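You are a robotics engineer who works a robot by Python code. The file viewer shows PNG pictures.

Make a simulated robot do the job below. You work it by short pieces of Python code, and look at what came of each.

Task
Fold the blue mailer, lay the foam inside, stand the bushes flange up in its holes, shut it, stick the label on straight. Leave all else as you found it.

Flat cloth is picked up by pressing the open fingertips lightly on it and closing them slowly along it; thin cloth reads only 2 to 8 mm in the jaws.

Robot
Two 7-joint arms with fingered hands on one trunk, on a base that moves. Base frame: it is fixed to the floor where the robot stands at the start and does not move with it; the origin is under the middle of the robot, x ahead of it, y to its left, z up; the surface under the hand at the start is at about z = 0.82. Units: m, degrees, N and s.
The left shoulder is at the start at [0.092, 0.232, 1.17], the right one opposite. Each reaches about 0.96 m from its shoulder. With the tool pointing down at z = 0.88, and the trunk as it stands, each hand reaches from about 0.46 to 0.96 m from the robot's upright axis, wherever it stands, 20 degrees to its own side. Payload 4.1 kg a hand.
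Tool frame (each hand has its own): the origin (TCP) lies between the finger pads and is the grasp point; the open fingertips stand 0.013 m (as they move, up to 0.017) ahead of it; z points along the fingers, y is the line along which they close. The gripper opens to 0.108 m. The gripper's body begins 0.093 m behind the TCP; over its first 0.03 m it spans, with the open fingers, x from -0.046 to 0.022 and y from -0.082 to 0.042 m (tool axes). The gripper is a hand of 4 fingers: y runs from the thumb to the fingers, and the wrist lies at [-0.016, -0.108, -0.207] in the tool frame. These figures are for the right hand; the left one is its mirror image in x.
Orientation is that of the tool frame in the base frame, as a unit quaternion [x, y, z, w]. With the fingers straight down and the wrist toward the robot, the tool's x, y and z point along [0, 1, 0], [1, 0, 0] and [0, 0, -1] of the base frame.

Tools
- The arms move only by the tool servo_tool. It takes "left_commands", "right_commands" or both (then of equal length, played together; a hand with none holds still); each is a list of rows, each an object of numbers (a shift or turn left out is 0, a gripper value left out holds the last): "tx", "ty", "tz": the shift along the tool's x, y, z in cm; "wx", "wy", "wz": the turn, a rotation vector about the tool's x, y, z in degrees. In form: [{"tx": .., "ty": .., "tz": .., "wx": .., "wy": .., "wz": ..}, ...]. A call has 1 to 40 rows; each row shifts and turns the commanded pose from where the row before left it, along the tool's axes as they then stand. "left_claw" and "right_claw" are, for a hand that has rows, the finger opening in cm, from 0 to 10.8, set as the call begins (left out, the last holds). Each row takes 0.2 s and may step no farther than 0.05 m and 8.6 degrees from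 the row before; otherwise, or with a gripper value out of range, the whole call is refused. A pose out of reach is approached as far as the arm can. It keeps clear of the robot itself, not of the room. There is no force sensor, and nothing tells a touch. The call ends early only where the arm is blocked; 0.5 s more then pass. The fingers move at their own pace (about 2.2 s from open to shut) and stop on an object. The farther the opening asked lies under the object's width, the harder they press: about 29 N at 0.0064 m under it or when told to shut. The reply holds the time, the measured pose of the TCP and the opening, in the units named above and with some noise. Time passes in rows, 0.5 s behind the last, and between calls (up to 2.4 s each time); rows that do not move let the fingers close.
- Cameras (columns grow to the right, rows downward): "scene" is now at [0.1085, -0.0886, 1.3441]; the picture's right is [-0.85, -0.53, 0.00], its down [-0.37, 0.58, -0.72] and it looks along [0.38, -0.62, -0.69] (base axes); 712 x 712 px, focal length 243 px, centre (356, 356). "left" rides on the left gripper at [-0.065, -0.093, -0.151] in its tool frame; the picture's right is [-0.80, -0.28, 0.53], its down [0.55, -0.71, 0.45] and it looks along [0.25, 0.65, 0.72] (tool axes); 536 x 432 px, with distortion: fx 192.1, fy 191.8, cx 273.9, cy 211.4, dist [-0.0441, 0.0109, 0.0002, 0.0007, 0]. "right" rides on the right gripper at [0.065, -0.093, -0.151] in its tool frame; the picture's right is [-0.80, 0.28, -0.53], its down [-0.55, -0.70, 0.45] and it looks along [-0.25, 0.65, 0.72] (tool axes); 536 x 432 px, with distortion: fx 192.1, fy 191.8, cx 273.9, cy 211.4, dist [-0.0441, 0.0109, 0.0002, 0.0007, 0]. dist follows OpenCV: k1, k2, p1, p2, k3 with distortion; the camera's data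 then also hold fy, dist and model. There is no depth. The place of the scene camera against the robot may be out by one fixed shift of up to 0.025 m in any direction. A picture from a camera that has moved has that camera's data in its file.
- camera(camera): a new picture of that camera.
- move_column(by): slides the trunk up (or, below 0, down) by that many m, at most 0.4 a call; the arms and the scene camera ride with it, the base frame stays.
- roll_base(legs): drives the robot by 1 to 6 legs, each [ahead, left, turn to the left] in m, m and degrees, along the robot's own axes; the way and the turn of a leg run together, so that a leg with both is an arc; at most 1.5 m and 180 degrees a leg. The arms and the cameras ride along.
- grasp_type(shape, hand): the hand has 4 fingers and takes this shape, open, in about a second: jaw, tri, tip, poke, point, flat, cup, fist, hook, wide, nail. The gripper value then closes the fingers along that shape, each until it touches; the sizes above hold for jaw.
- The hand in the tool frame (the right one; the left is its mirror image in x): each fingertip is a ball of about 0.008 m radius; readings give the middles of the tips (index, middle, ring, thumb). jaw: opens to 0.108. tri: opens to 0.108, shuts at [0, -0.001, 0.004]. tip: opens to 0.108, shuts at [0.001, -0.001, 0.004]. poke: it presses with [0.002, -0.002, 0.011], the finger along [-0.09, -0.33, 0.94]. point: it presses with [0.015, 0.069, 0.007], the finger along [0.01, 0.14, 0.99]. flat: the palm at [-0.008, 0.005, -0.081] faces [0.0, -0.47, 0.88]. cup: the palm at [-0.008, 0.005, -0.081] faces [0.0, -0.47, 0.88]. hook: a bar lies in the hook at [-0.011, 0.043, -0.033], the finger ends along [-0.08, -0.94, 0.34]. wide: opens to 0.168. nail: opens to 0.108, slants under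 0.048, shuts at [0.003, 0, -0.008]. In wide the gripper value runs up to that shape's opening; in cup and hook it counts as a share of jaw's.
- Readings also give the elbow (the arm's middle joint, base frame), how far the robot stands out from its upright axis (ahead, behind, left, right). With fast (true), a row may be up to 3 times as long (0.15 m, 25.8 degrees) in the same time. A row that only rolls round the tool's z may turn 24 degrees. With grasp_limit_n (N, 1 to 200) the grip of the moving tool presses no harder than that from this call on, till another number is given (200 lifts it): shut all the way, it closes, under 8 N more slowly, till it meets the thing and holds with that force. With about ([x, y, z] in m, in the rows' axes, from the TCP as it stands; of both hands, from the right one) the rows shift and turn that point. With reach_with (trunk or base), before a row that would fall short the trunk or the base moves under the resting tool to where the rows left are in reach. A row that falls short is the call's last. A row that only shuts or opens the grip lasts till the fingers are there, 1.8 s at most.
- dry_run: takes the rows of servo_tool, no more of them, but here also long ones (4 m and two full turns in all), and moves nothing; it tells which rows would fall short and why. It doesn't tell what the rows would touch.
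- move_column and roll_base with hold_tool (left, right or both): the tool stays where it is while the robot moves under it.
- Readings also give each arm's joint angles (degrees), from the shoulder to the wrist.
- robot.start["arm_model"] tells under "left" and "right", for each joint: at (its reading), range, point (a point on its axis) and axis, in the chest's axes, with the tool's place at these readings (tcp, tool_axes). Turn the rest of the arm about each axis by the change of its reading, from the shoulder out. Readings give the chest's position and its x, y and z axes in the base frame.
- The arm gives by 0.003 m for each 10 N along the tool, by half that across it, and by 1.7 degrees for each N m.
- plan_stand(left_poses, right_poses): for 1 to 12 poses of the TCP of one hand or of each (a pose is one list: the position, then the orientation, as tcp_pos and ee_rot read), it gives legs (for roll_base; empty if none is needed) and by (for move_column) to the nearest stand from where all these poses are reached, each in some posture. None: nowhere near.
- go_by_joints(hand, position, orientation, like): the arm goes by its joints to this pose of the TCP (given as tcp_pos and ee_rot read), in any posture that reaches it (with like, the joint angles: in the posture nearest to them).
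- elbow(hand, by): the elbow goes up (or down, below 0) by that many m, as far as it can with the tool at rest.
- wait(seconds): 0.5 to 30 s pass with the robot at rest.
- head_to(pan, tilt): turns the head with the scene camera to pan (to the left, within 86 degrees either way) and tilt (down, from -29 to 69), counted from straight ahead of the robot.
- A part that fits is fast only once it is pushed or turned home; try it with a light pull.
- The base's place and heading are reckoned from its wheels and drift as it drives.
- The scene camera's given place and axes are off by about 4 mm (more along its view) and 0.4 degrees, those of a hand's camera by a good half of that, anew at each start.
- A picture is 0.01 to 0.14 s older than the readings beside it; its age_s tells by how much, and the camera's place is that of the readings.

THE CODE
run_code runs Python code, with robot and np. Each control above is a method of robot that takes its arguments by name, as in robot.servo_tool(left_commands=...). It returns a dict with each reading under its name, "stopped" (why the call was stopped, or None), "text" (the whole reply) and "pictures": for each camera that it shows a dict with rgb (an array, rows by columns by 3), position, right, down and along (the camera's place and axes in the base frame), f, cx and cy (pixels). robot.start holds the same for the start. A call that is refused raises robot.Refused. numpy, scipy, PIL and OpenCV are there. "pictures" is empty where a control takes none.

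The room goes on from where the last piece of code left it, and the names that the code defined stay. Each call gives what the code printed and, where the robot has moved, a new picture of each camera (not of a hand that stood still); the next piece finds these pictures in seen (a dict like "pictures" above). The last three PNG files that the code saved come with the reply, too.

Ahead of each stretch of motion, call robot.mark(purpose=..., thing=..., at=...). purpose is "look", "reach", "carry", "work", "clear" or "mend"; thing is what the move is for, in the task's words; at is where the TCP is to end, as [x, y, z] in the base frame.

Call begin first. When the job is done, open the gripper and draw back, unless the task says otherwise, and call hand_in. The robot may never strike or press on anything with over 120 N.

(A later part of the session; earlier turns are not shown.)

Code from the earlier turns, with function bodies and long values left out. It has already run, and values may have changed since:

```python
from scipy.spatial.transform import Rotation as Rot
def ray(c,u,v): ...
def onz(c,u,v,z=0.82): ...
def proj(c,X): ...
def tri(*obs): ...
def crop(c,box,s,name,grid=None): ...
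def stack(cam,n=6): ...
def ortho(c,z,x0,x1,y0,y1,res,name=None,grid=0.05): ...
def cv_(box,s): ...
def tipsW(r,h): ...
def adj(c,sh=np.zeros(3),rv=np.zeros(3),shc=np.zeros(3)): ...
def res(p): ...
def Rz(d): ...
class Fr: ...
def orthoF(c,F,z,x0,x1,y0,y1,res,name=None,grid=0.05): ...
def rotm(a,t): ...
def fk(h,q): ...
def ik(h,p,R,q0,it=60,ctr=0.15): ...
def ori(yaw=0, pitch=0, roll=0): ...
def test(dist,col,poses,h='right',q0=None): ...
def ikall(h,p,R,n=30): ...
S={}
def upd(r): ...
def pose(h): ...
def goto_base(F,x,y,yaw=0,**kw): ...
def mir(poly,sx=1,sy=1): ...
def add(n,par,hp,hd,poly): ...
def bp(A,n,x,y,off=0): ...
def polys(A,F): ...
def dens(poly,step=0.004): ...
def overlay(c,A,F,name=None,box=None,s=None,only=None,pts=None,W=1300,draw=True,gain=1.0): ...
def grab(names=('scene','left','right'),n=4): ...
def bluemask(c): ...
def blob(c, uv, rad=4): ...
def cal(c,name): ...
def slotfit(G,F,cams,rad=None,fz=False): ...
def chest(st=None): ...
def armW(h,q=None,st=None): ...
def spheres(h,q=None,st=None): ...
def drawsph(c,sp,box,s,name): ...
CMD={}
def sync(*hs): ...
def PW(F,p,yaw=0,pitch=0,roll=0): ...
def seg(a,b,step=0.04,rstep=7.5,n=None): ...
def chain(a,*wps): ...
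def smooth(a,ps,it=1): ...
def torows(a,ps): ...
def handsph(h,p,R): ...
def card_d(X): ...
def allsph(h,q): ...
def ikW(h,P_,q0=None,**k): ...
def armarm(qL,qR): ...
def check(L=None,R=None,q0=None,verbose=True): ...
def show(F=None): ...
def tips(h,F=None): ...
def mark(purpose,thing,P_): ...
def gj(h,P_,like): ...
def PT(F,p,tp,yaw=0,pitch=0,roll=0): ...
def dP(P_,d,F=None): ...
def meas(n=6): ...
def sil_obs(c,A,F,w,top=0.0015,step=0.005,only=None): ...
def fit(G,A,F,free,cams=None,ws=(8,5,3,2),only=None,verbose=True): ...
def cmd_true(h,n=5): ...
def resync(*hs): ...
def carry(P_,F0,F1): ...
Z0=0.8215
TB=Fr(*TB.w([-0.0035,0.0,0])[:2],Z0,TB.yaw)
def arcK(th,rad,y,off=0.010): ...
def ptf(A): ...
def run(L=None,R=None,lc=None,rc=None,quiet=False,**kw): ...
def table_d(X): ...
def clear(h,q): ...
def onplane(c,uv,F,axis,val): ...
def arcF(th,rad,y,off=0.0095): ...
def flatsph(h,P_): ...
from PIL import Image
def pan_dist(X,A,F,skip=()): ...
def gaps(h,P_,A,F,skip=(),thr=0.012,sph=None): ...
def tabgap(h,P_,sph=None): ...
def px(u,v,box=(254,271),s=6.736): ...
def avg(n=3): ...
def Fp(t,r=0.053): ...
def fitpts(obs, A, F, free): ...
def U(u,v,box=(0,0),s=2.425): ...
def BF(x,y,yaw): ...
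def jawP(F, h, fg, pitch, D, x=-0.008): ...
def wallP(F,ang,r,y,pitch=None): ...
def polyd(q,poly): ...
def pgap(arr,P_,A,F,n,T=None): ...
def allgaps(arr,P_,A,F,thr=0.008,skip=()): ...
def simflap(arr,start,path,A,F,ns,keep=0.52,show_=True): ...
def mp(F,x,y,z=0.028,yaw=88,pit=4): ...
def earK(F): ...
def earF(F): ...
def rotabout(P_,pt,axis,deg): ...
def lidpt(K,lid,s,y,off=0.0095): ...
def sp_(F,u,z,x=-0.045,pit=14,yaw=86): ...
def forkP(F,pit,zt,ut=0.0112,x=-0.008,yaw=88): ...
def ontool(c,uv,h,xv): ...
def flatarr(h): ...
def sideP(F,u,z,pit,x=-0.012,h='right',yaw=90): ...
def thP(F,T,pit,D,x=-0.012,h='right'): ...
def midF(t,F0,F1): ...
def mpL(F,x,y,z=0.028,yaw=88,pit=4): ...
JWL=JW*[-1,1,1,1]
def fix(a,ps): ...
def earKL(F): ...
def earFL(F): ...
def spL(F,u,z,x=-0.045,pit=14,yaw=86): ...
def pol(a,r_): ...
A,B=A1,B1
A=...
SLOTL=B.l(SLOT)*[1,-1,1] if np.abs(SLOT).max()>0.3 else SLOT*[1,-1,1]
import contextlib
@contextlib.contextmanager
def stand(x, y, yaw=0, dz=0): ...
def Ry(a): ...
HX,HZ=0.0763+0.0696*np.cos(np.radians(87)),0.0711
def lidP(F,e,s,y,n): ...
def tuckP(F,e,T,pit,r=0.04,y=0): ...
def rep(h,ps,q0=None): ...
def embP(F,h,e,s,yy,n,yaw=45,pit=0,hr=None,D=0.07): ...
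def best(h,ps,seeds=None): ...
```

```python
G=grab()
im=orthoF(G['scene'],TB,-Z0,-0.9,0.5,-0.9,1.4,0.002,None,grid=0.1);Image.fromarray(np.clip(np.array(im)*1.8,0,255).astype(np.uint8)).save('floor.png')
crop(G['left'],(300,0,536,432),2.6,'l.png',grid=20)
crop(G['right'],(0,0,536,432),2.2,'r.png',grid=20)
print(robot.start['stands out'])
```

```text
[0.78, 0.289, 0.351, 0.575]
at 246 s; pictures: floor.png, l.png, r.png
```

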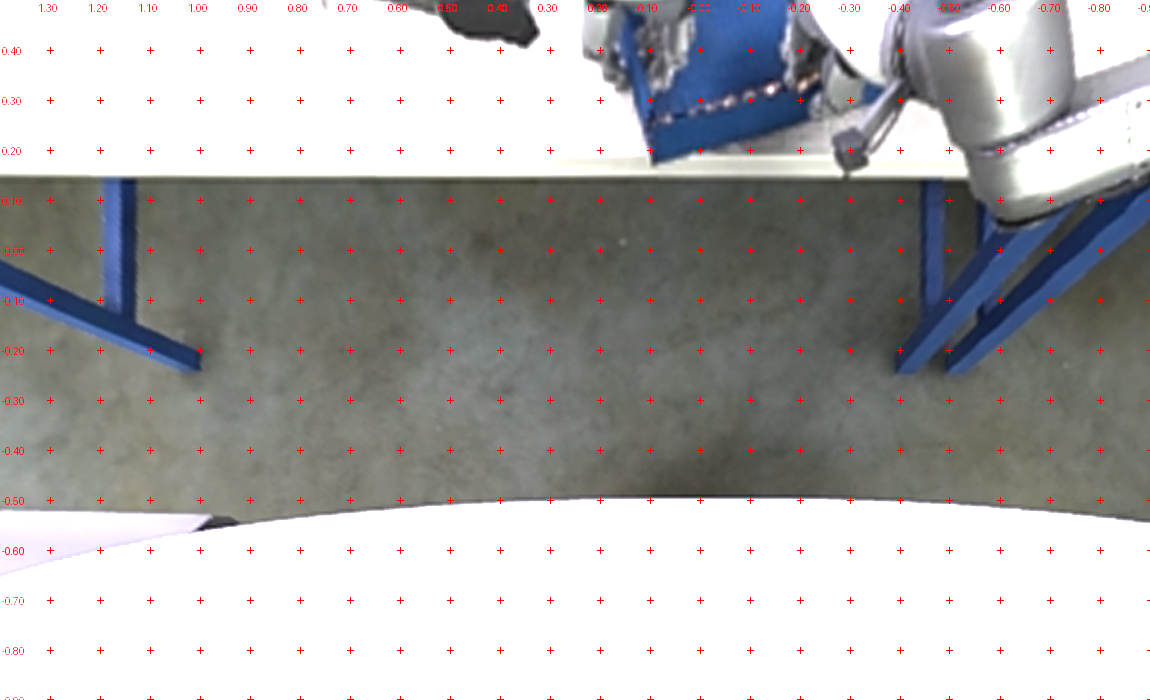

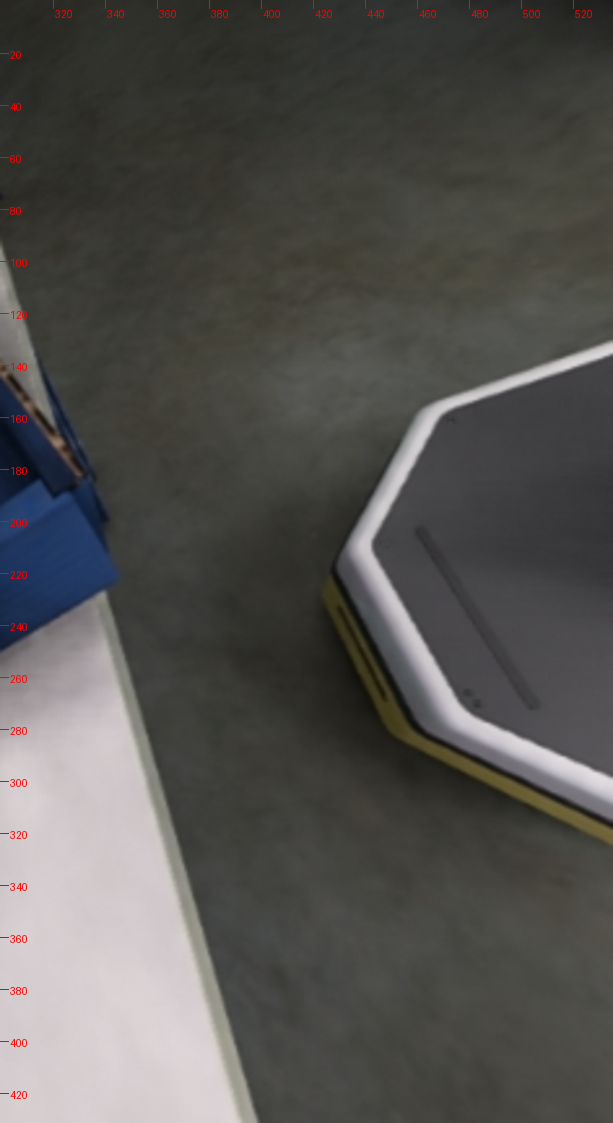

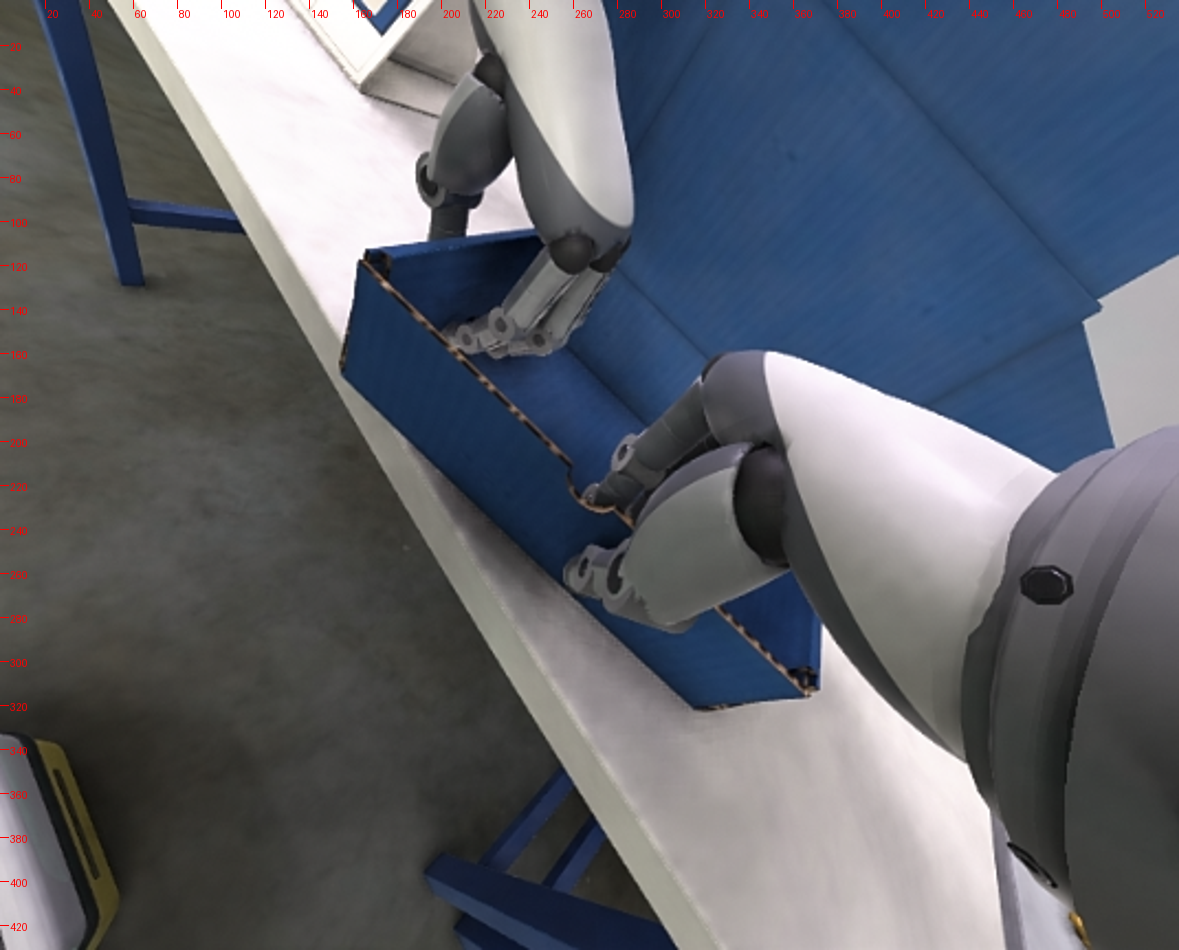

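```python
import time
def scan(h,Pf,yaws,seed=None):
    res=[]
    for yw in yaws:
        q,e,mg,_=ikW(h,Pf(yw),seed or [50,50,-70,80,20,-45,0],it=35)
        if e<0.002:
            c_=clear(h,q);res.append((min(c_[0],0.08)+min(q[3]-25,20)/1000+min(mg,25)/1000,yw,round(c_[0],3),round(c_[1],3),int(mg),int(q[3])))
    return max(res)[1:] if res else None
t0=time.time()
F=BF(-0.13,0.03,5)
for sx,sy_,syaw,dz in [(-0.60,0.42,-30,0),(-0.60,0.42,-45,0),(-0.60,0.5,-45,0),(-0.60,0.42,-60,0),(-0.60,0.5,-60,0),(-0.60,0.42,-45,0.1),(-0.60,0.5,-60,0.1),(-0.56,0.45,-45,0.08)]:
    with stand(sx,sy_,syaw,dz):
        print((sx,sy_,syaw,dz))
        print('  foam',[scan('left',lambda y:PW(TB,[-0.012,0.878,0.025],y),[y]) for y in(-77,-16,45,74)])
        print('  bush',[scan('left',lambda y:PW(TB,[*xy,0.04],y),range(-60,61,20)) for xy in((0.265,0.638),(0.147,0.701),(0.276,0.775))])
        print('  box ',[scan('left',lambda y:PW(F,[0.028,-0.051,0.04],y),[y]) for y in(-30,-60,-90,-120)])
print(time.time()-t0)
```

```text
(-0.6, 0.42, -30, 0)
  foam [(-77, np.float64(0.12), np.float64(0.322), 46, 80), (-16, np.float64(0.086), np.float64(0.302), 11, 97), (45, np.float64(0.026), np.float64(0.325), 26, 114), (74, np.float64(-0.035), np.float64(0.318), 17, 111)]
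  bush [(-60, np.float64(0.055), np.float64(0.036), 53, 59), (-60, np.float64(0.058), np.float64(0.154), 44, 88), (-40, np.float64(0.08), np.float64(0.017), 48, 50)]
  box  [(-30, np.float64(0.064), np.float64(0.388), 22, 72), (-60, np.float64(0.031), np.float64(0.396), 31, 79), (-90, np.float64(0.015), np.float64(0.406), 36, 79), (-120, np.float64(0.026), np.float64(0.352), 36, 69)]
(-0.6, 0.42, -45, 0)
  foam [(-77, np.float64(0.121), np.float64(0.321), 9, 63), None, (45, np.float64(0.017), np.float64(0.324), 11, 113), (74, np.float64(-0.04), np.float64(0.317), 22, 111)]
  bush [(-60, np.float64(0.1), np.float64(0.035), 39, 60), (-60, np.float64(0.06), np.float64(0.153), 42, 84), (-20, np.float64(0.091), np.float64(0.013), 54, 63)]
  box  [(-30, np.float64(0.024), np.float64(0.387), 23, 87), (-60, np.float64(-0.017), np.float64(0.395), 41, 94), (-90, np.float64(-0.035), np.float64(0.362), 48, 95), (-120, np.float64(-0.019), np.float64(0.331), 55, 88)]
(-0.6, 0.5, -45, 0)
  foam [(-77, np.float64(0.121), np.float64(0.321), 5, 78), None, (45, np.float64(0.024), np.float64(0.324), 16, 121), (74, np.float64(-0.037), np.float64(0.317), 12, 117)]
  bush [(-40, np.float64(0.083), np.float64(0.027), 57, 85), (-60, np.float64(0.069), np.float64(0.153), 48, 93), (-20, np.float64(0.1), np.float64(0.013), 53, 78)]
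  box  [(-30, np.float64(0.056), np.float64(0.387), 28, 68), (-60, np.float64(0.014), np.float64(0.395), 38, 77), (-90, np.float64(-0.005), np.float64(0.388), 44, 78), (-120, np.float64(0.008), np.float64(0.351), 46, 69)]
(-0.6, 0.42, -60, 0)
  foam [None, None, (45, np.float64(-0.001), np.float64(0.323), 6, 109), (74, np.float64(-0.019), np.float64(0.316), 27, 104)]
  bush [(-60, np.float64(0.085), np.float64(0.034), 36, 53), (-60, np.float64(0.074), np.float64(0.152), 10, 66), (-20, np.float64(0.076), np.float64(0.012), 22, 45)]
  box  [(-30, np.float64(-0.008), np.float64(0.386), 17, 101), (-60, np.float64(-0.051), np.float64(0.363), 36, 107), (-90, np.float64(-0.065), np.float64(0.319), 36, 107), (-120, np.float64(-0.002), np.float64(0.287), 41, 102)]
(-0.6, 0.5, -60, 0)
  foam [None, None, (45, np.float64(0.006), np.float64(0.323), 9, 118), (74, np.float64(-0.019), np.float64(0.316), 23, 117)]
  bush [(-40, np.float64(0.089), np.float64(0.026), 30, 75), (-60, np.float64(0.076), np.float64(0.152), 7, 78), (-40, np.float64(0.112), np.float64(0.015), 27, 50)]
  box  [(-30, np.float64(0.015), np.float64(0.386), 22, 85), (-60, np.float64(-0.03), np.float64(0.384), 41, 93), (-90, np.float64(-0.049), np.float64(0.34), 49, 94), (-120, np.float64(-0.009), np.float64(0.312), 55, 88)]
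(-0.6, 0.42, -45, 0.1)
  foam [(-77, np.float64(0.121), np.float64(0.321), 26, 53), (-16, np.float64(0.086), np.float64(0.301), 11, 74), (45, np.float64(0.027), np.float64(0.324), 14, 98), (74, np.float64(-0.033), np.float64(0.317), 28, 97)]
  bush [(-40, np.float64(0.08), np.float64(0.027), 57, 60), (-60, np.float64(0.056), np.float64(0.153), 58, 70), (-20, np.float64(0.08), np.float64(0.013), 42, 44)]
  box  [(-30, np.float64(0.091), np.float64(0.387), 31, 72), (-60, np.float64(0.053), np.float64(0.395), 41, 80), (-90, np.float64(0.028), np.float64(0.402), 48, 81), (-120, np.float64(0.043), np.float64(0.351), 51, 74)]
(-0.6, 0.5, -60, 0.1)
  foam [(-77, np.float64(0.122), np.float64(0.321), 10, 55), None, (45, np.float64(0.028), np.float64(0.323), 6, 103), (74, np.float64(-0.019), np.float64(0.309), 28, 105)]
  bush [(-40, np.float64(0.083), np.float64(0.026), 48, 63), (-60, np.float64(0.076), np.float64(0.152), 23, 70), (-20, np.float64(0.101), np.float64(0.012), 38, 49)]
  box  [(-30, np.float64(0.081), np.float64(0.386), 37, 70), (-60, np.float64(0.037), np.float64(0.394), 47, 78), (-90, np.float64(0.015), np.float64(0.379), 56, 80), (-120, np.float64(0.043), np.float64(0.345), 61, 74)]
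(-0.56, 0.45, -45, 0.08)
  foam [(-77, np.float64(0.121), np.float64(0.321), 12, 69), (-16, np.float64(0.086), np.float64(0.301), 4, 85), (45, np.float64(0.027), np.float64(0.324), 11, 108), (74, np.float64(-0.035), np.float64(0.317), 25, 108)]
  bush [(-40, np.float64(0.084), np.float64(0.027), 63, 78), (-60, np.float64(0.067), np.float64(0.153), 42, 84), (-20, np.float64(0.102), np.float64(0.013), 57, 67)]
  box  [(-30, np.float64(0.063), np.float64(0.387), 27, 71), (-60, np.float64(0.02), np.float64(0.395), 37, 80), (-90, np.float64(-0.006), np.float64(0.374), 44, 82), (-120, np.float64(0.015), np.float64(0.337), 48, 76)]
7.493567228317261
at 246 s; pictures: none, as the robot has not moved
```

```python
BN=BF(-0.14,-0.03,0)
n=7;ts=[0.5-0.5*np.cos(np.pi*(i+1)/n) for i in range(n)];lift=[0.002,0.003,0.003,0.003,0.003,0.002,0.0]
R0_=dP(CMD['right'],[0,0,0.003]);L0_=CMD['left']
Lp=[dP(carry(L0_,B,midF(t,B,BN)),[0,0,z]) for t,z in zip(ts,lift)]
Rp=[dP(carry(R0_,B,midF(t,B,BN)),[0,0,z]) for t,z in zip(ts,lift)]
check(L=Lp,R=Rp)
mark('carry','mailer',Rp[-1])
B=BN
run(L=Lp,R=Rp)
A={**A,'oL':90,'rollL':180,'eKL':90,'eFL':90,'K':88,'F':88,'lid':6}
G=grab()
A,B=fit(G,A,B,['x','y','yaw','lid'])
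overlay(G['scene'],A,B,'s.png');overlay(G['right'],A,B,'r.png')
```

```text
left n 7 err 0.000 margin 39 card 0.132 wall 0.452 table 0.062 q [ 68.  40. -86.  85.  99. -45. -42.]
right n 7 err 0.000 margin 26 card 0.344 wall 0.517 table 0.088 q [ 58.  39. -95. 112.   9. -66.  97.]
arm-arm 0.029 at 6
left jaw gap 0.0096 tcp [-0.0141  0.1179  0.0212] err mm [-2.1  3.   1.6] rot [-0.2  0.  -0. ] q [70, 41, -89, 86, 101, -42, -42] card 0.131
right jaw gap 0.0 tcp [-0.0789 -0.0239  0.0351] err mm [-0.9 -2.  -0.2] rot [-0.   0.  -0.3] q [64, 39, -103, 112, 9, -64, 104] card 0.345
{'scene': (239, 0.6), 'left': (131, 0.91), 'right': (129, 0.57)} pose [-0.1438 -0.0289  0.    ] 0.89 z 0.8215 {'K': 88.0, 'lid': 4.2, 'dR': 23.5, 'eKR': 90.0, 'eKL': 90.0, 'T': 0.0, 'dL': 1.4, 'F': 88.0, 'eFL': 90.0, 'eFR': 90.0, 'oR': 89.0, 'rollR': 180.0, 'oL': 90.0, 'sL': 41.4, 'iL': 0.0, 'rollL': 180.0}
at 248 s; pictures: scene, right, left, s.png, r.png
```

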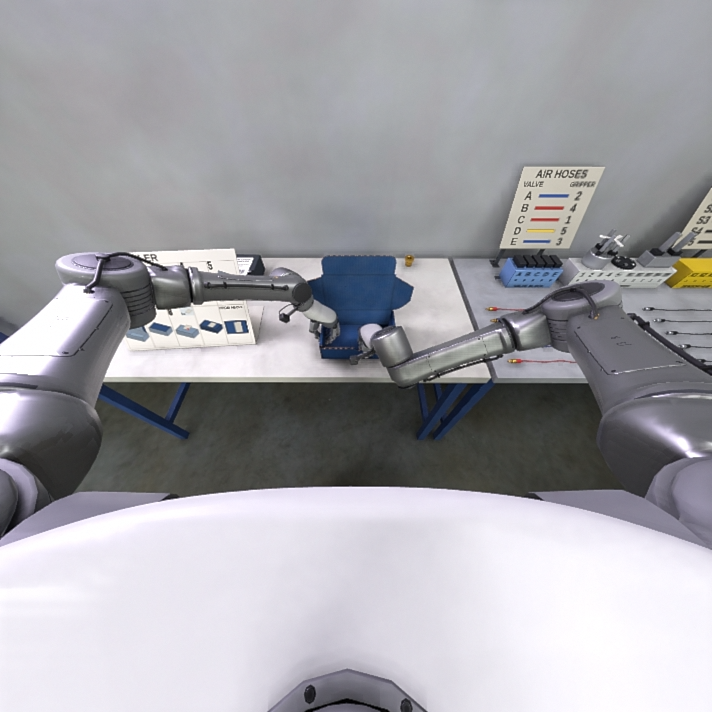

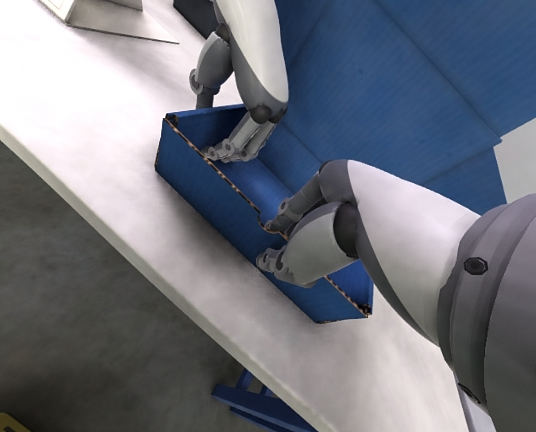

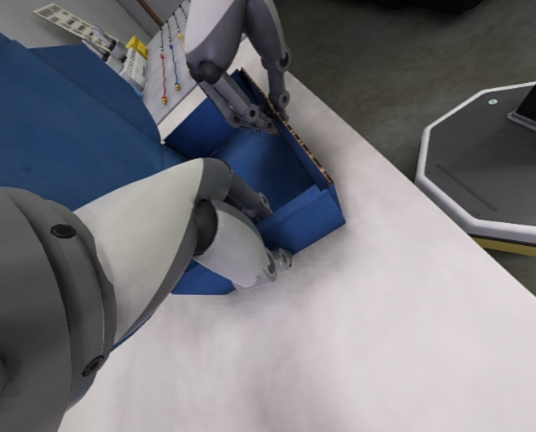

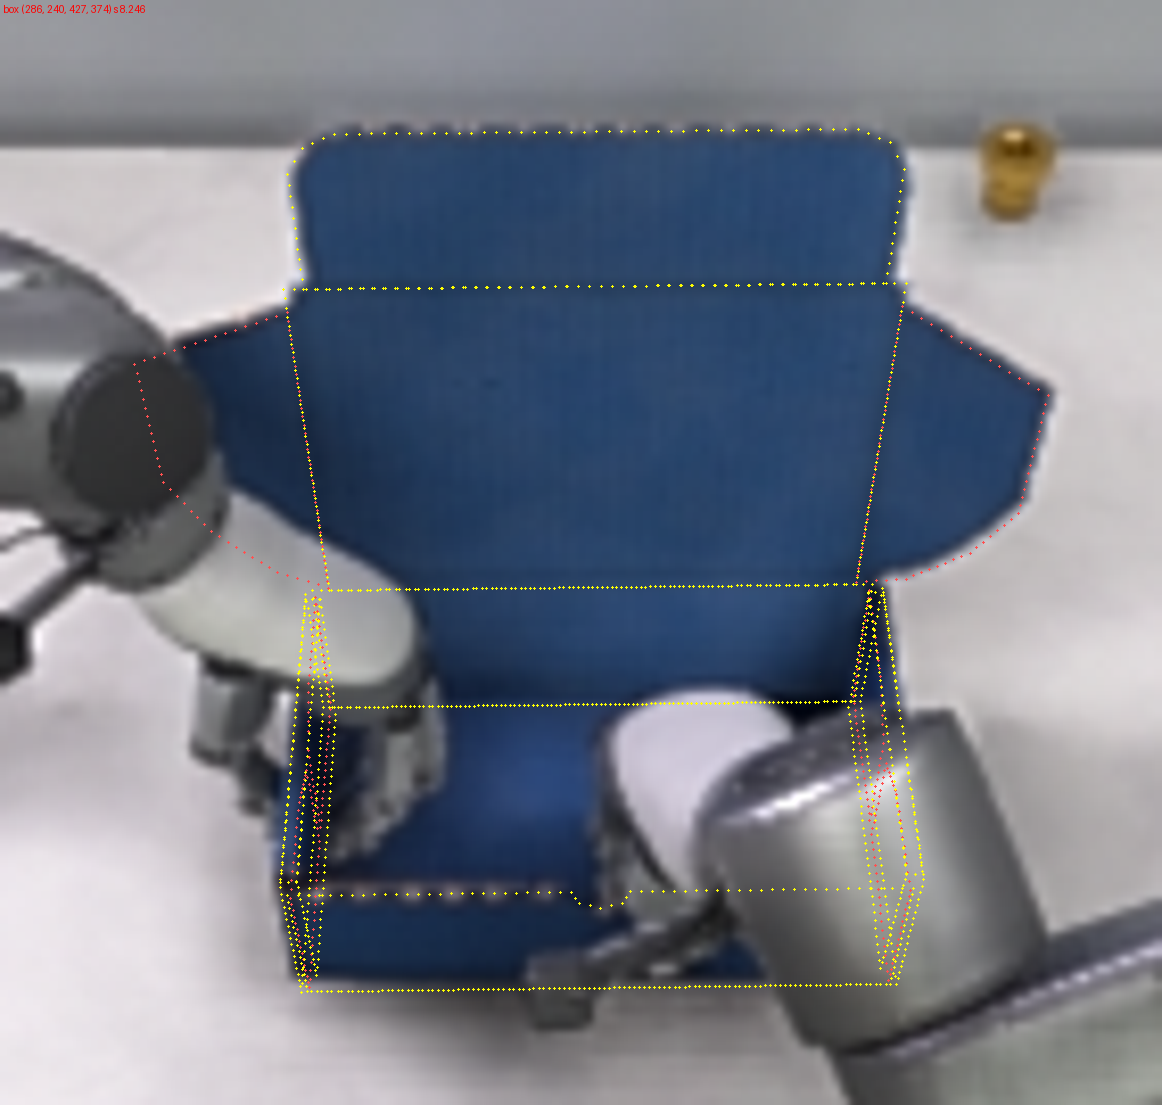

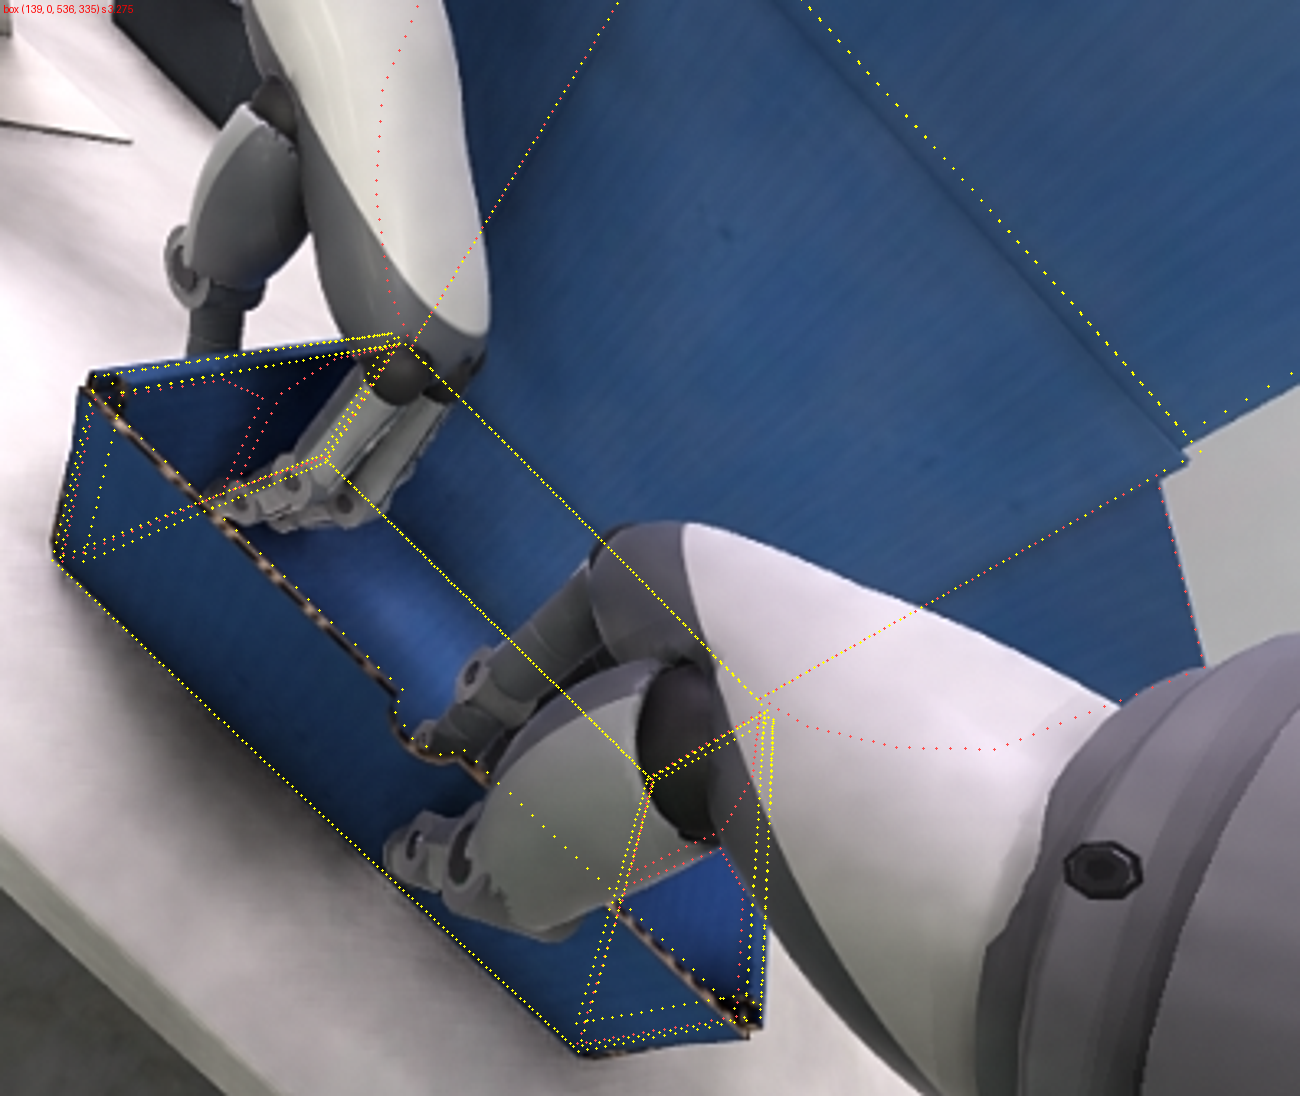

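```python
L0_=CMD['left']
Lp=[L0_,L0_,dP(L0_,[0,0,0.012]),dP(L0_,[0,0,0.045]),dP(L0_,[0,0,0.085]),dP(L0_,[-0.005,0.005,0.12])]
mark('clear','mailer left side wall',Lp[-1])
run(L=Lp,lc=3.6)
G=grab()
A,B=fit(G,A,B,['x','y','yaw','lid','F'])
overlay(G['right'],A,B,'r.png',box=(140,90,300,220),gain=1.8,pts=B.w(SLOTL),draw=False);overlay(G['left'],A,B,'l.png',gain=1.4);overlay(G['scene'],A,B,'s.png',draw=False)
```

```text
left jaw gap 0.0353 tcp [-0.0129  0.1189  0.1392] err mm [-1.5 -0.1 -0.4] rot [-0.3  0.3  0.3] q [78, 49, -87, 97, 104, -47, -35] card 0.171
right jaw gap 0.0 tcp [-0.0752 -0.0214  0.0349] err mm [-0.6  0.4 -0.4] rot [-0.   0.2  0.3] q [64, 39, -103, 111, 8, -65, 104] card 0.342
{'scene': (268, 0.6), 'left': (143, 0.51), 'right': (147, 0.32)} pose [-0.1425 -0.027   0.    ] -0.09 z 0.8215 {'K': 88.0, 'lid': 4.3, 'dR': 23.5, 'eKR': 90.0, 'eKL': 90.0, 'T': 0.0, 'dL': 1.4, 'F': 84.3, 'eFL': 90.0, 'eFR': 90.0, 'oR': 89.0, 'rollR': 180.0, 'oL': 90.0, 'sL': 41.4, 'iL': 0.0, 'rollL': 180.0}
at 251 s; pictures: scene, left, r.png, l.png, s.png
```

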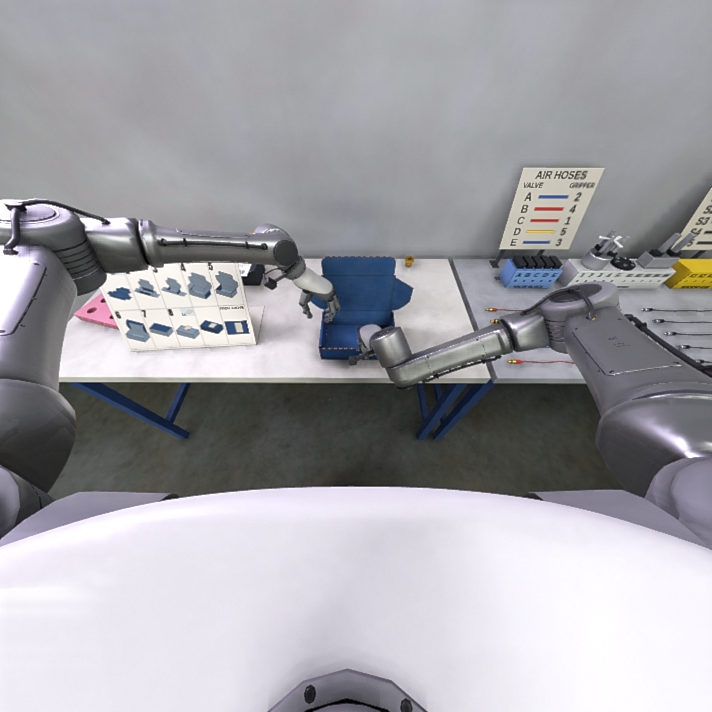

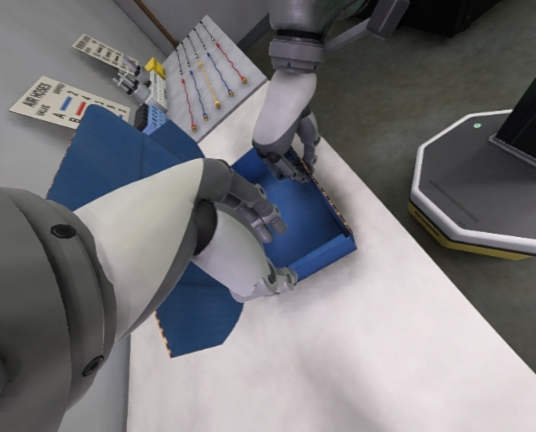

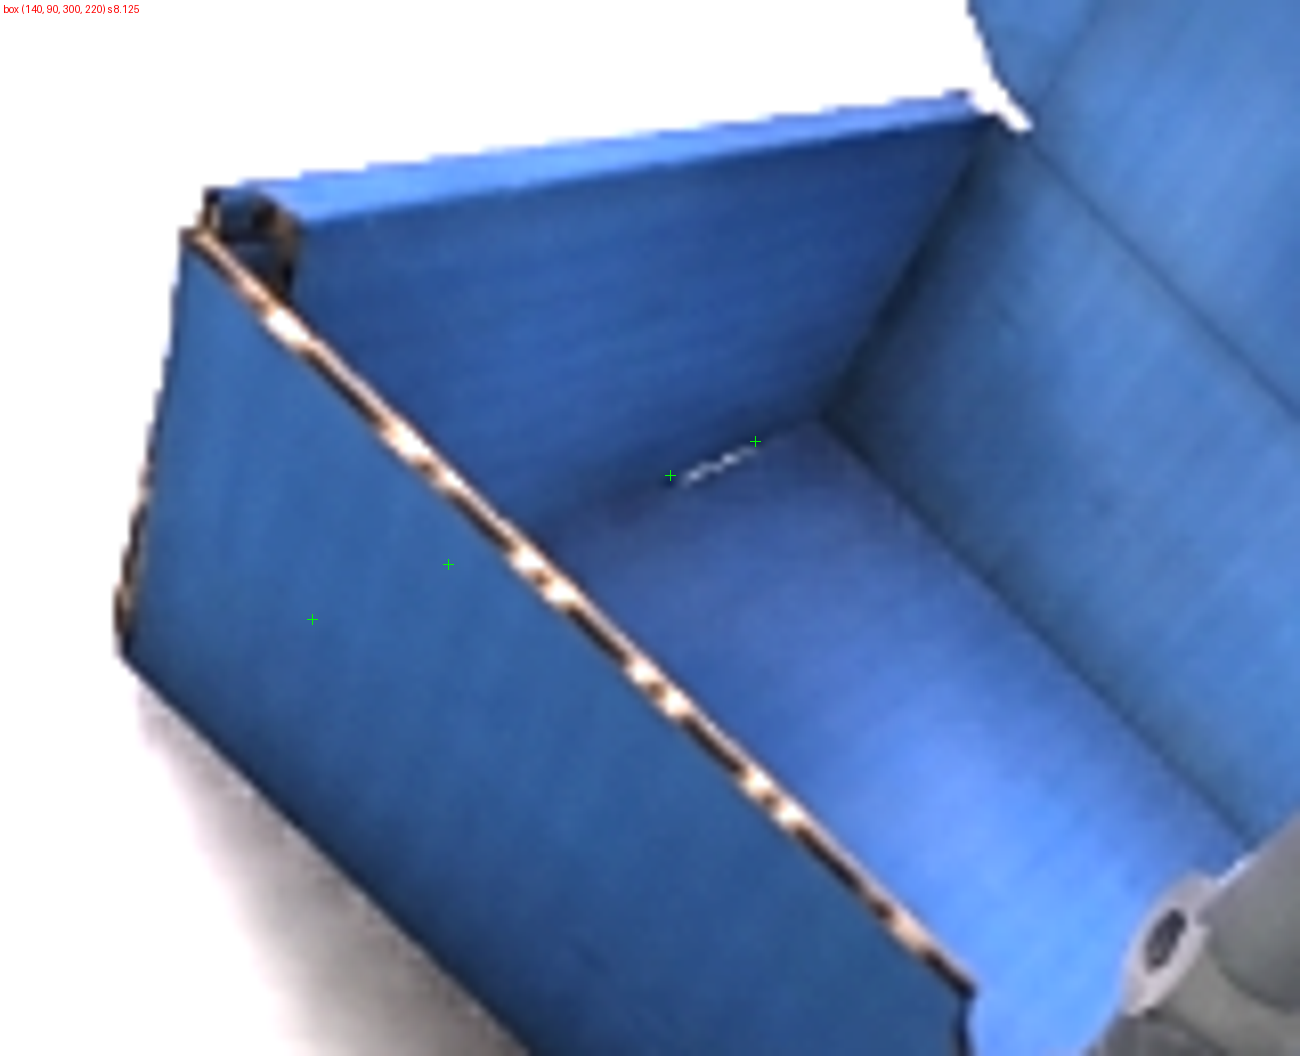

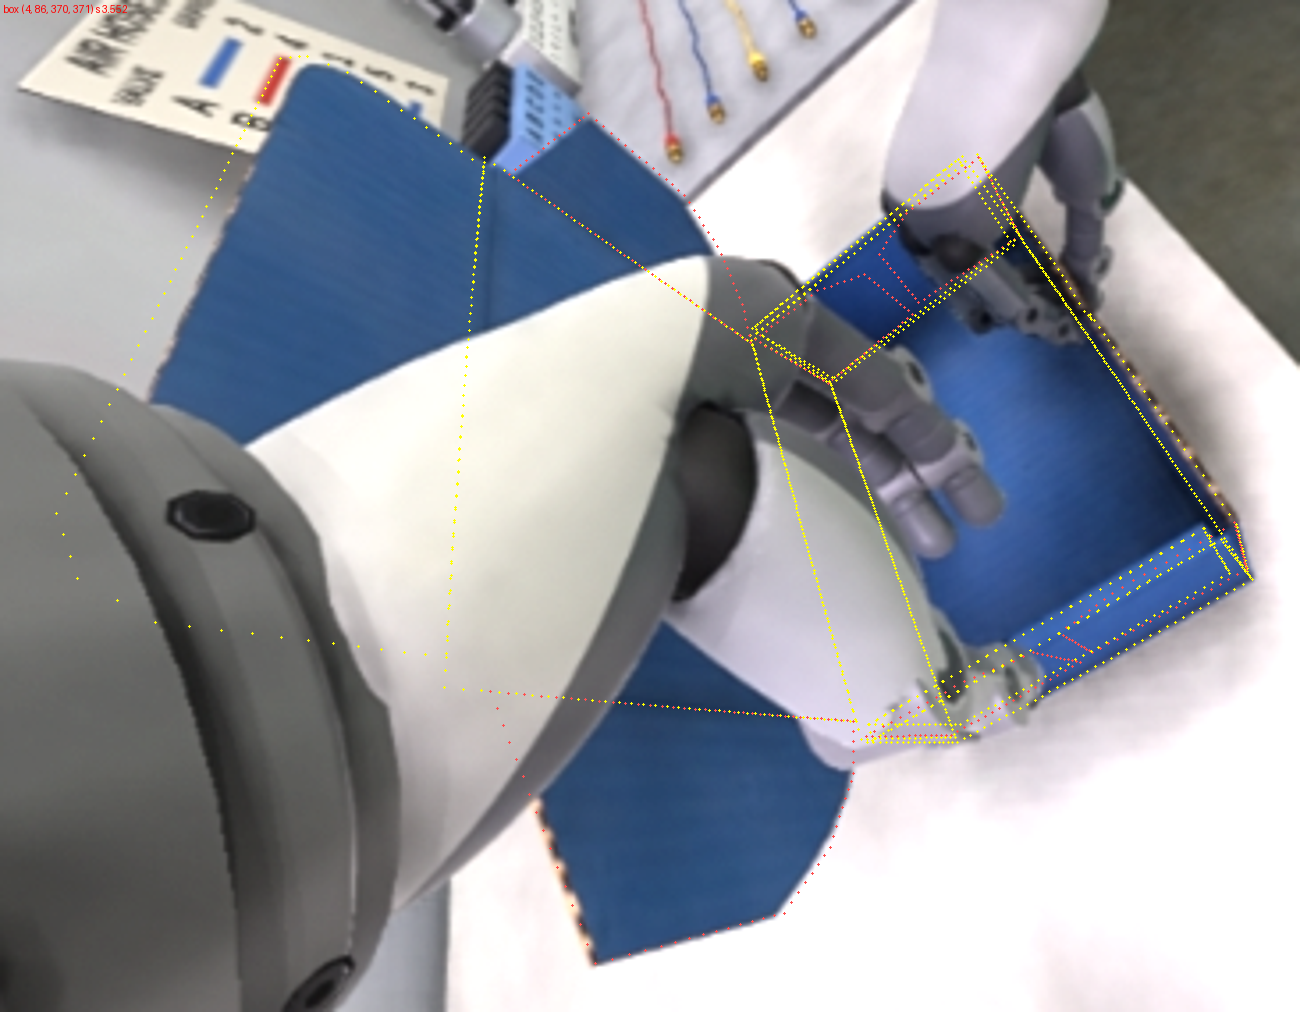

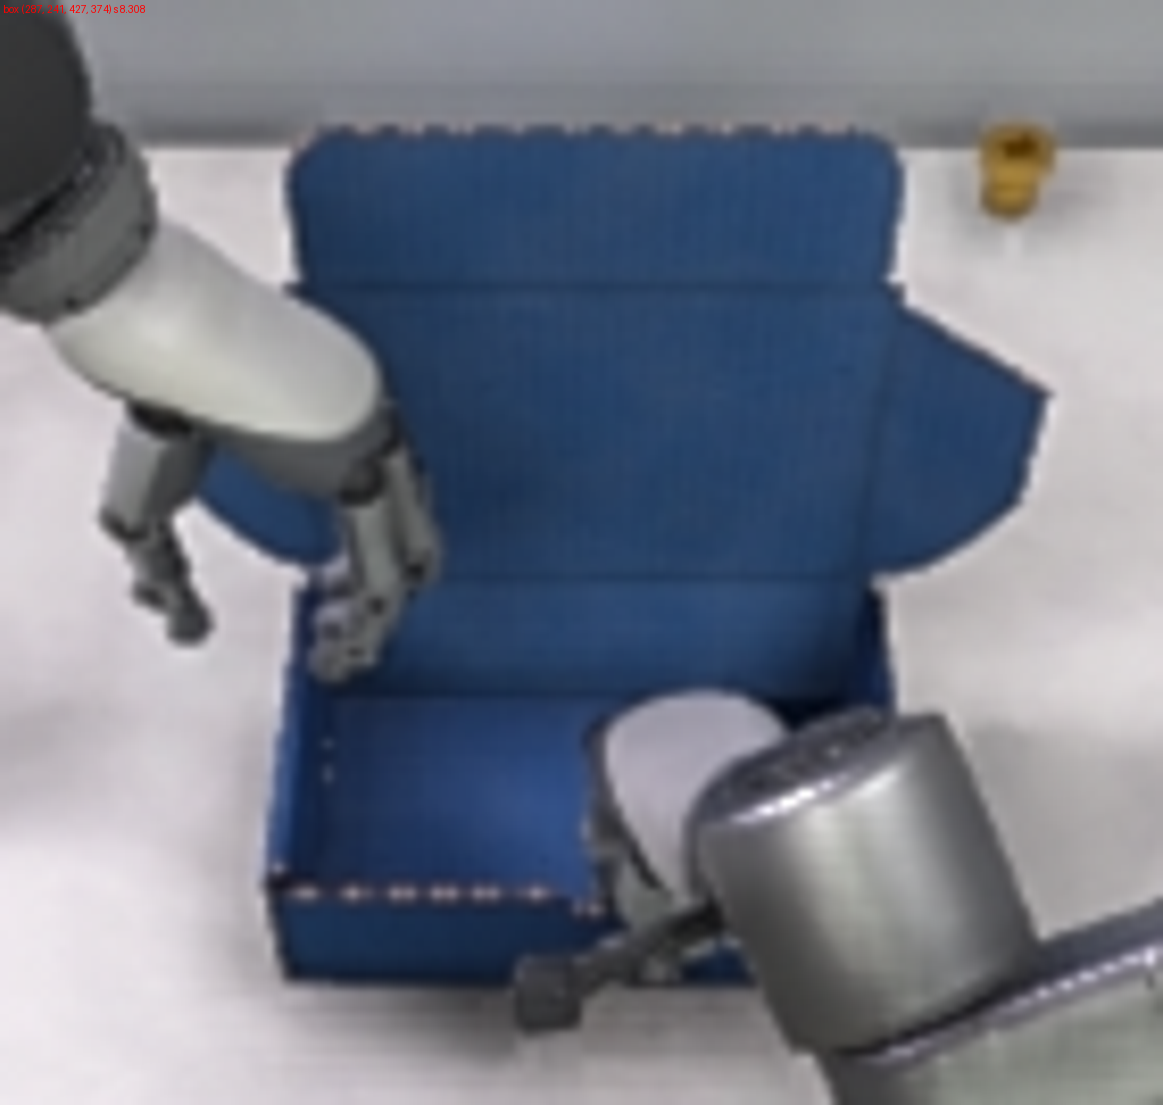

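```python
def RF():
    bx,by,bh=S['robot x, y, heading'];return Fr(bx,by,Z0,bh)
R0_=CMD['right'];L0_=CMD['left']
Rt=PW(RF(),[0.44,-0.31,0.22],35);Lt=PW(RF(),[0.45,0.33,0.31],-45)
Ru=dP(R0_,[0,0,0.07])
Rp=[R0_,R0_,dP(R0_,[0,0,0.012]),dP(R0_,[0,0,0.04]),Ru]+seg(Ru,Rt,0.04)
Lp=seg(L0_,Lt,n=len(Rp))
Rp=smooth(R0_,Rp);Rp[:2]=[R0_,R0_]
check(L=Lp,R=Rp)
print([allgaps(JWL,p,A,B) for p in Lp])
mark('clear','mailer',Rt)
run(L=Lp,R=Rp,rc=3.0)
G=grab();A,B=fit(G,A,B,['x','y','yaw','lid','F'])
overlay(G['scene'],A,B,'s.png')
```

```text
left n 14 err 0.039 margin 1 card 0.176 wall 0.474 table 0.195 q [ 72. 110. -77. 143.  91. -36.   9.]
right n 14 err 0.061 margin 1 card 0.343 wall 0.513 table 0.089 q [ 67. 104. -99. 143.  38. -29.  50.]
arm-arm 0.077 at 0
[{}, {}, {}, {}, {}, {}, {}, {}, {}, {}, {}, {}, {}, {}]
left jaw gap 0.0353 tcp [-0.2085  0.3354  0.3103] err mm [-2.1 -0.1  0.3] rot [ 0.2  0.1 -0.2] q [1, 92, 6, 143, 90, -57, 10] card 0.292
right jaw gap 0.0318 tcp [-0.2131 -0.3072  0.2194] err mm [ 0.4 -2.7 -0.6] rot [-0.1  0.2  0.2] q [104, 102, -142, 144, 26, -24, 60] card 0.665
{'scene': (422, 0.48), 'left': (397, 0.47), 'right': (380, 0.59)} pose [-0.1388 -0.0293  0.    ] -0.15 z 0.8215 {'K': 88.0, 'lid': 6.7, 'dR': 23.5, 'eKR': 90.0, 'eKL': 90.0, 'T': 0.0, 'dL': 1.4, 'F': 80.2, 'eFL': 90.0, 'eFR': 90.0, 'oR': 89.0, 'rollR': 180.0, 'oL': 90.0, 'sL': 41.4, 'iL': 0.0, 'rollL': 180.0}
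at 256 s; pictures: scene, right, left, s.png
```

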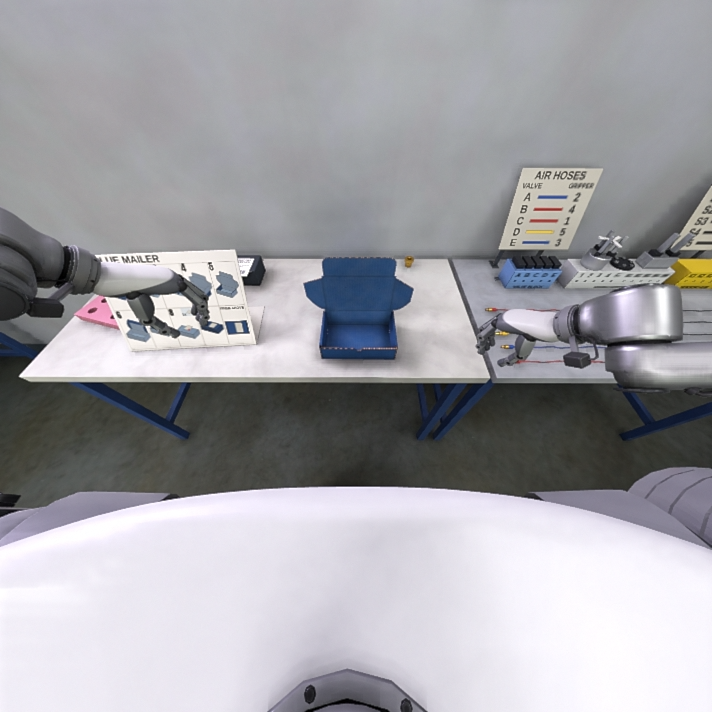

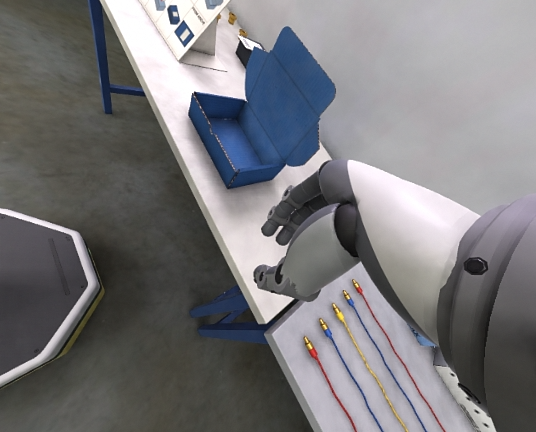

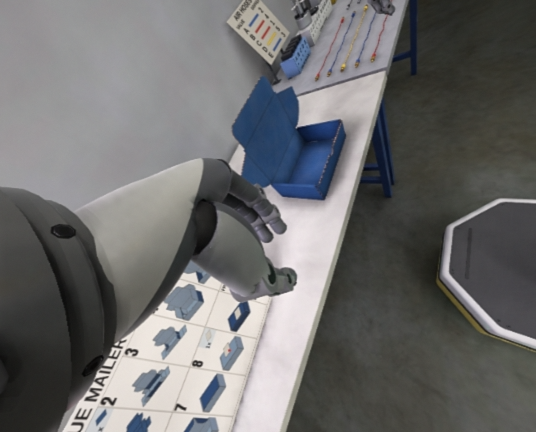

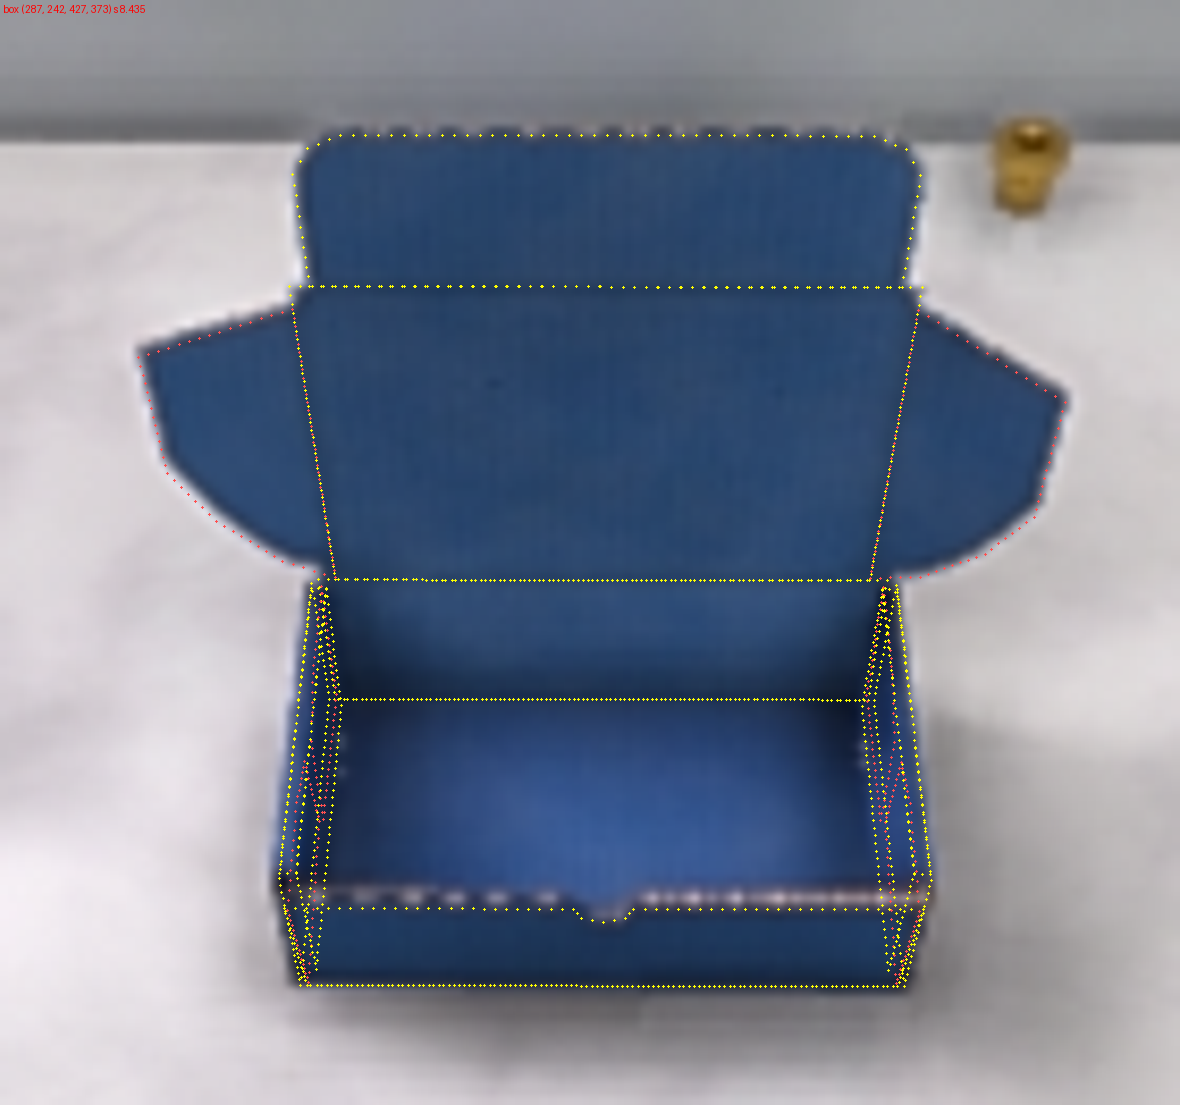

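```python
A['F']=84;A['lid']=6;A['K']=87
print(TB.l(S['left_elbow']),TB.l(S['right_elbow']),S['trunk travel left (down, up)'],S['stands out'])
cur=TB.l([*S['robot x, y, heading'][:2],Z0]);print(cur,S['robot x, y, heading'][2]-TB.yaw)
for t in np.linspace(0,1,6):
    x,y,yw=cur[0]+(-0.60-cur[0])*t,cur[1]+(0.42-cur[1])*t,-32*t
    with stand(x,y,yw,0.07):
        print(round(t,1),[ (h,TB.l(pose(h)[0]).round(2),np.round(clear(h,S[h+'_joint angles']),3)) for h in('left','right')])
with stand(-0.60,0.42,-32,0.07):
    L0_=pose('left')
    for yw in(-77,-16):
        Pg=PW(TB,[-0.012,0.878,0.025],yw);Pu=PW(TB,[-0.012,0.878,0.36],yw)
        check(L=chain(L0_,Pu,Pg))
```

```text
[-0.6901  0.6023  0.4915] [-0.6427 -0.6157  0.6029] [-0.802, 0.138] [0.514, 0.289, 0.694, 0.679]
[-0.7974 -0.0226  0.    ] 0.17497323300863243
0.0 [('left', array([-0.35,  0.31,  0.38]), array([0.325, 0.646, 0.431])), ('right', array([-0.36, -0.34,  0.29]), array([0.684, 0.651, 0.34 ]))]
0.2 [('left', array([-0.28,  0.34,  0.38]), array([0.261, 0.575, 0.43 ])), ('right', array([-0.36, -0.29,  0.29]), array([0.649, 0.648, 0.34 ]))]
0.4 [('left', array([-0.21,  0.38,  0.38]), array([0.208, 0.51 , 0.43 ])), ('right', array([-0.36, -0.25,  0.29]), array([0.614, 0.65 , 0.34 ]))]
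0.6 [('left', array([-0.15,  0.41,  0.38]), array([0.168, 0.452, 0.43 ])), ('right', array([-0.37, -0.2 ,  0.29]), array([0.577, 0.658, 0.341]))]
0.8 [('left', array([-0.09,  0.44,  0.38]), array([0.136, 0.401, 0.43 ])), ('right', array([-0.38, -0.14,  0.29]), array([0.538, 0.669, 0.342]))]
1.0 [('left', array([-0.05,  0.46,  0.38]), array([0.118, 0.357, 0.43 ])), ('right', array([-0.39, -0.08,  0.29]), array([0.499, 0.684, 0.345]))]
left n 20 err 0.000 margin 3 card 0.076 wall 0.323 table 0.074 q [-23.  50.  28.  78.  92. -79. -85.]
arm-arm 0.574 at 0
left n 20 err 0.006 margin 1 card 0.081 wall 0.303 table 0.074 q [-28.  29.  37. 101.  51. -59. -20.]
arm-arm 0.579 at 0
at 256 s; pictures: none, as the robot has not moved
```

```python
mark('reach','foam',TB.w([-0.05,0.46,0.38]))
upd(robot.move_column(by=0.07))
r=goto_base(TB,-0.60,0.42,-32);print(r['stopped'])
upd(robot.head_to(pan=45,tilt=50))
resync();show(TB)
print(TB.l([*S['robot x, y, heading'][:2],Z0]),S['robot x, y, heading'][2]-TB.yaw)
G=grab(n=6);GF0=G
Image.fromarray(G['scene']['rgb']).resize((1424,1424),Image.BICUBIC).save('s.png')
crop(G['left'],(0,0,536,432),2.4,'l.png',grid=20)
```

```text
None
left jaw gap 0.0353 tcp [-0.0476  0.4529  0.3817] err mm [-2.1  0.7  1.3] rot [0. 0. 0.] q [1, 92, 6, 143, 91, -56, 10] card 0.118
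right jaw gap 0.0318 tcp [-0.4019 -0.0805  0.2884] err mm [ 0.2 -0.4 -0.5] rot [0. 0. 0.] q [110, 102, -147, 144, 26, -23, 60] card 0.509
[-0.5968  0.4213  0.    ] -33.12502676699137
at 262 s; pictures: scene, right, left, s.png, l.png
```

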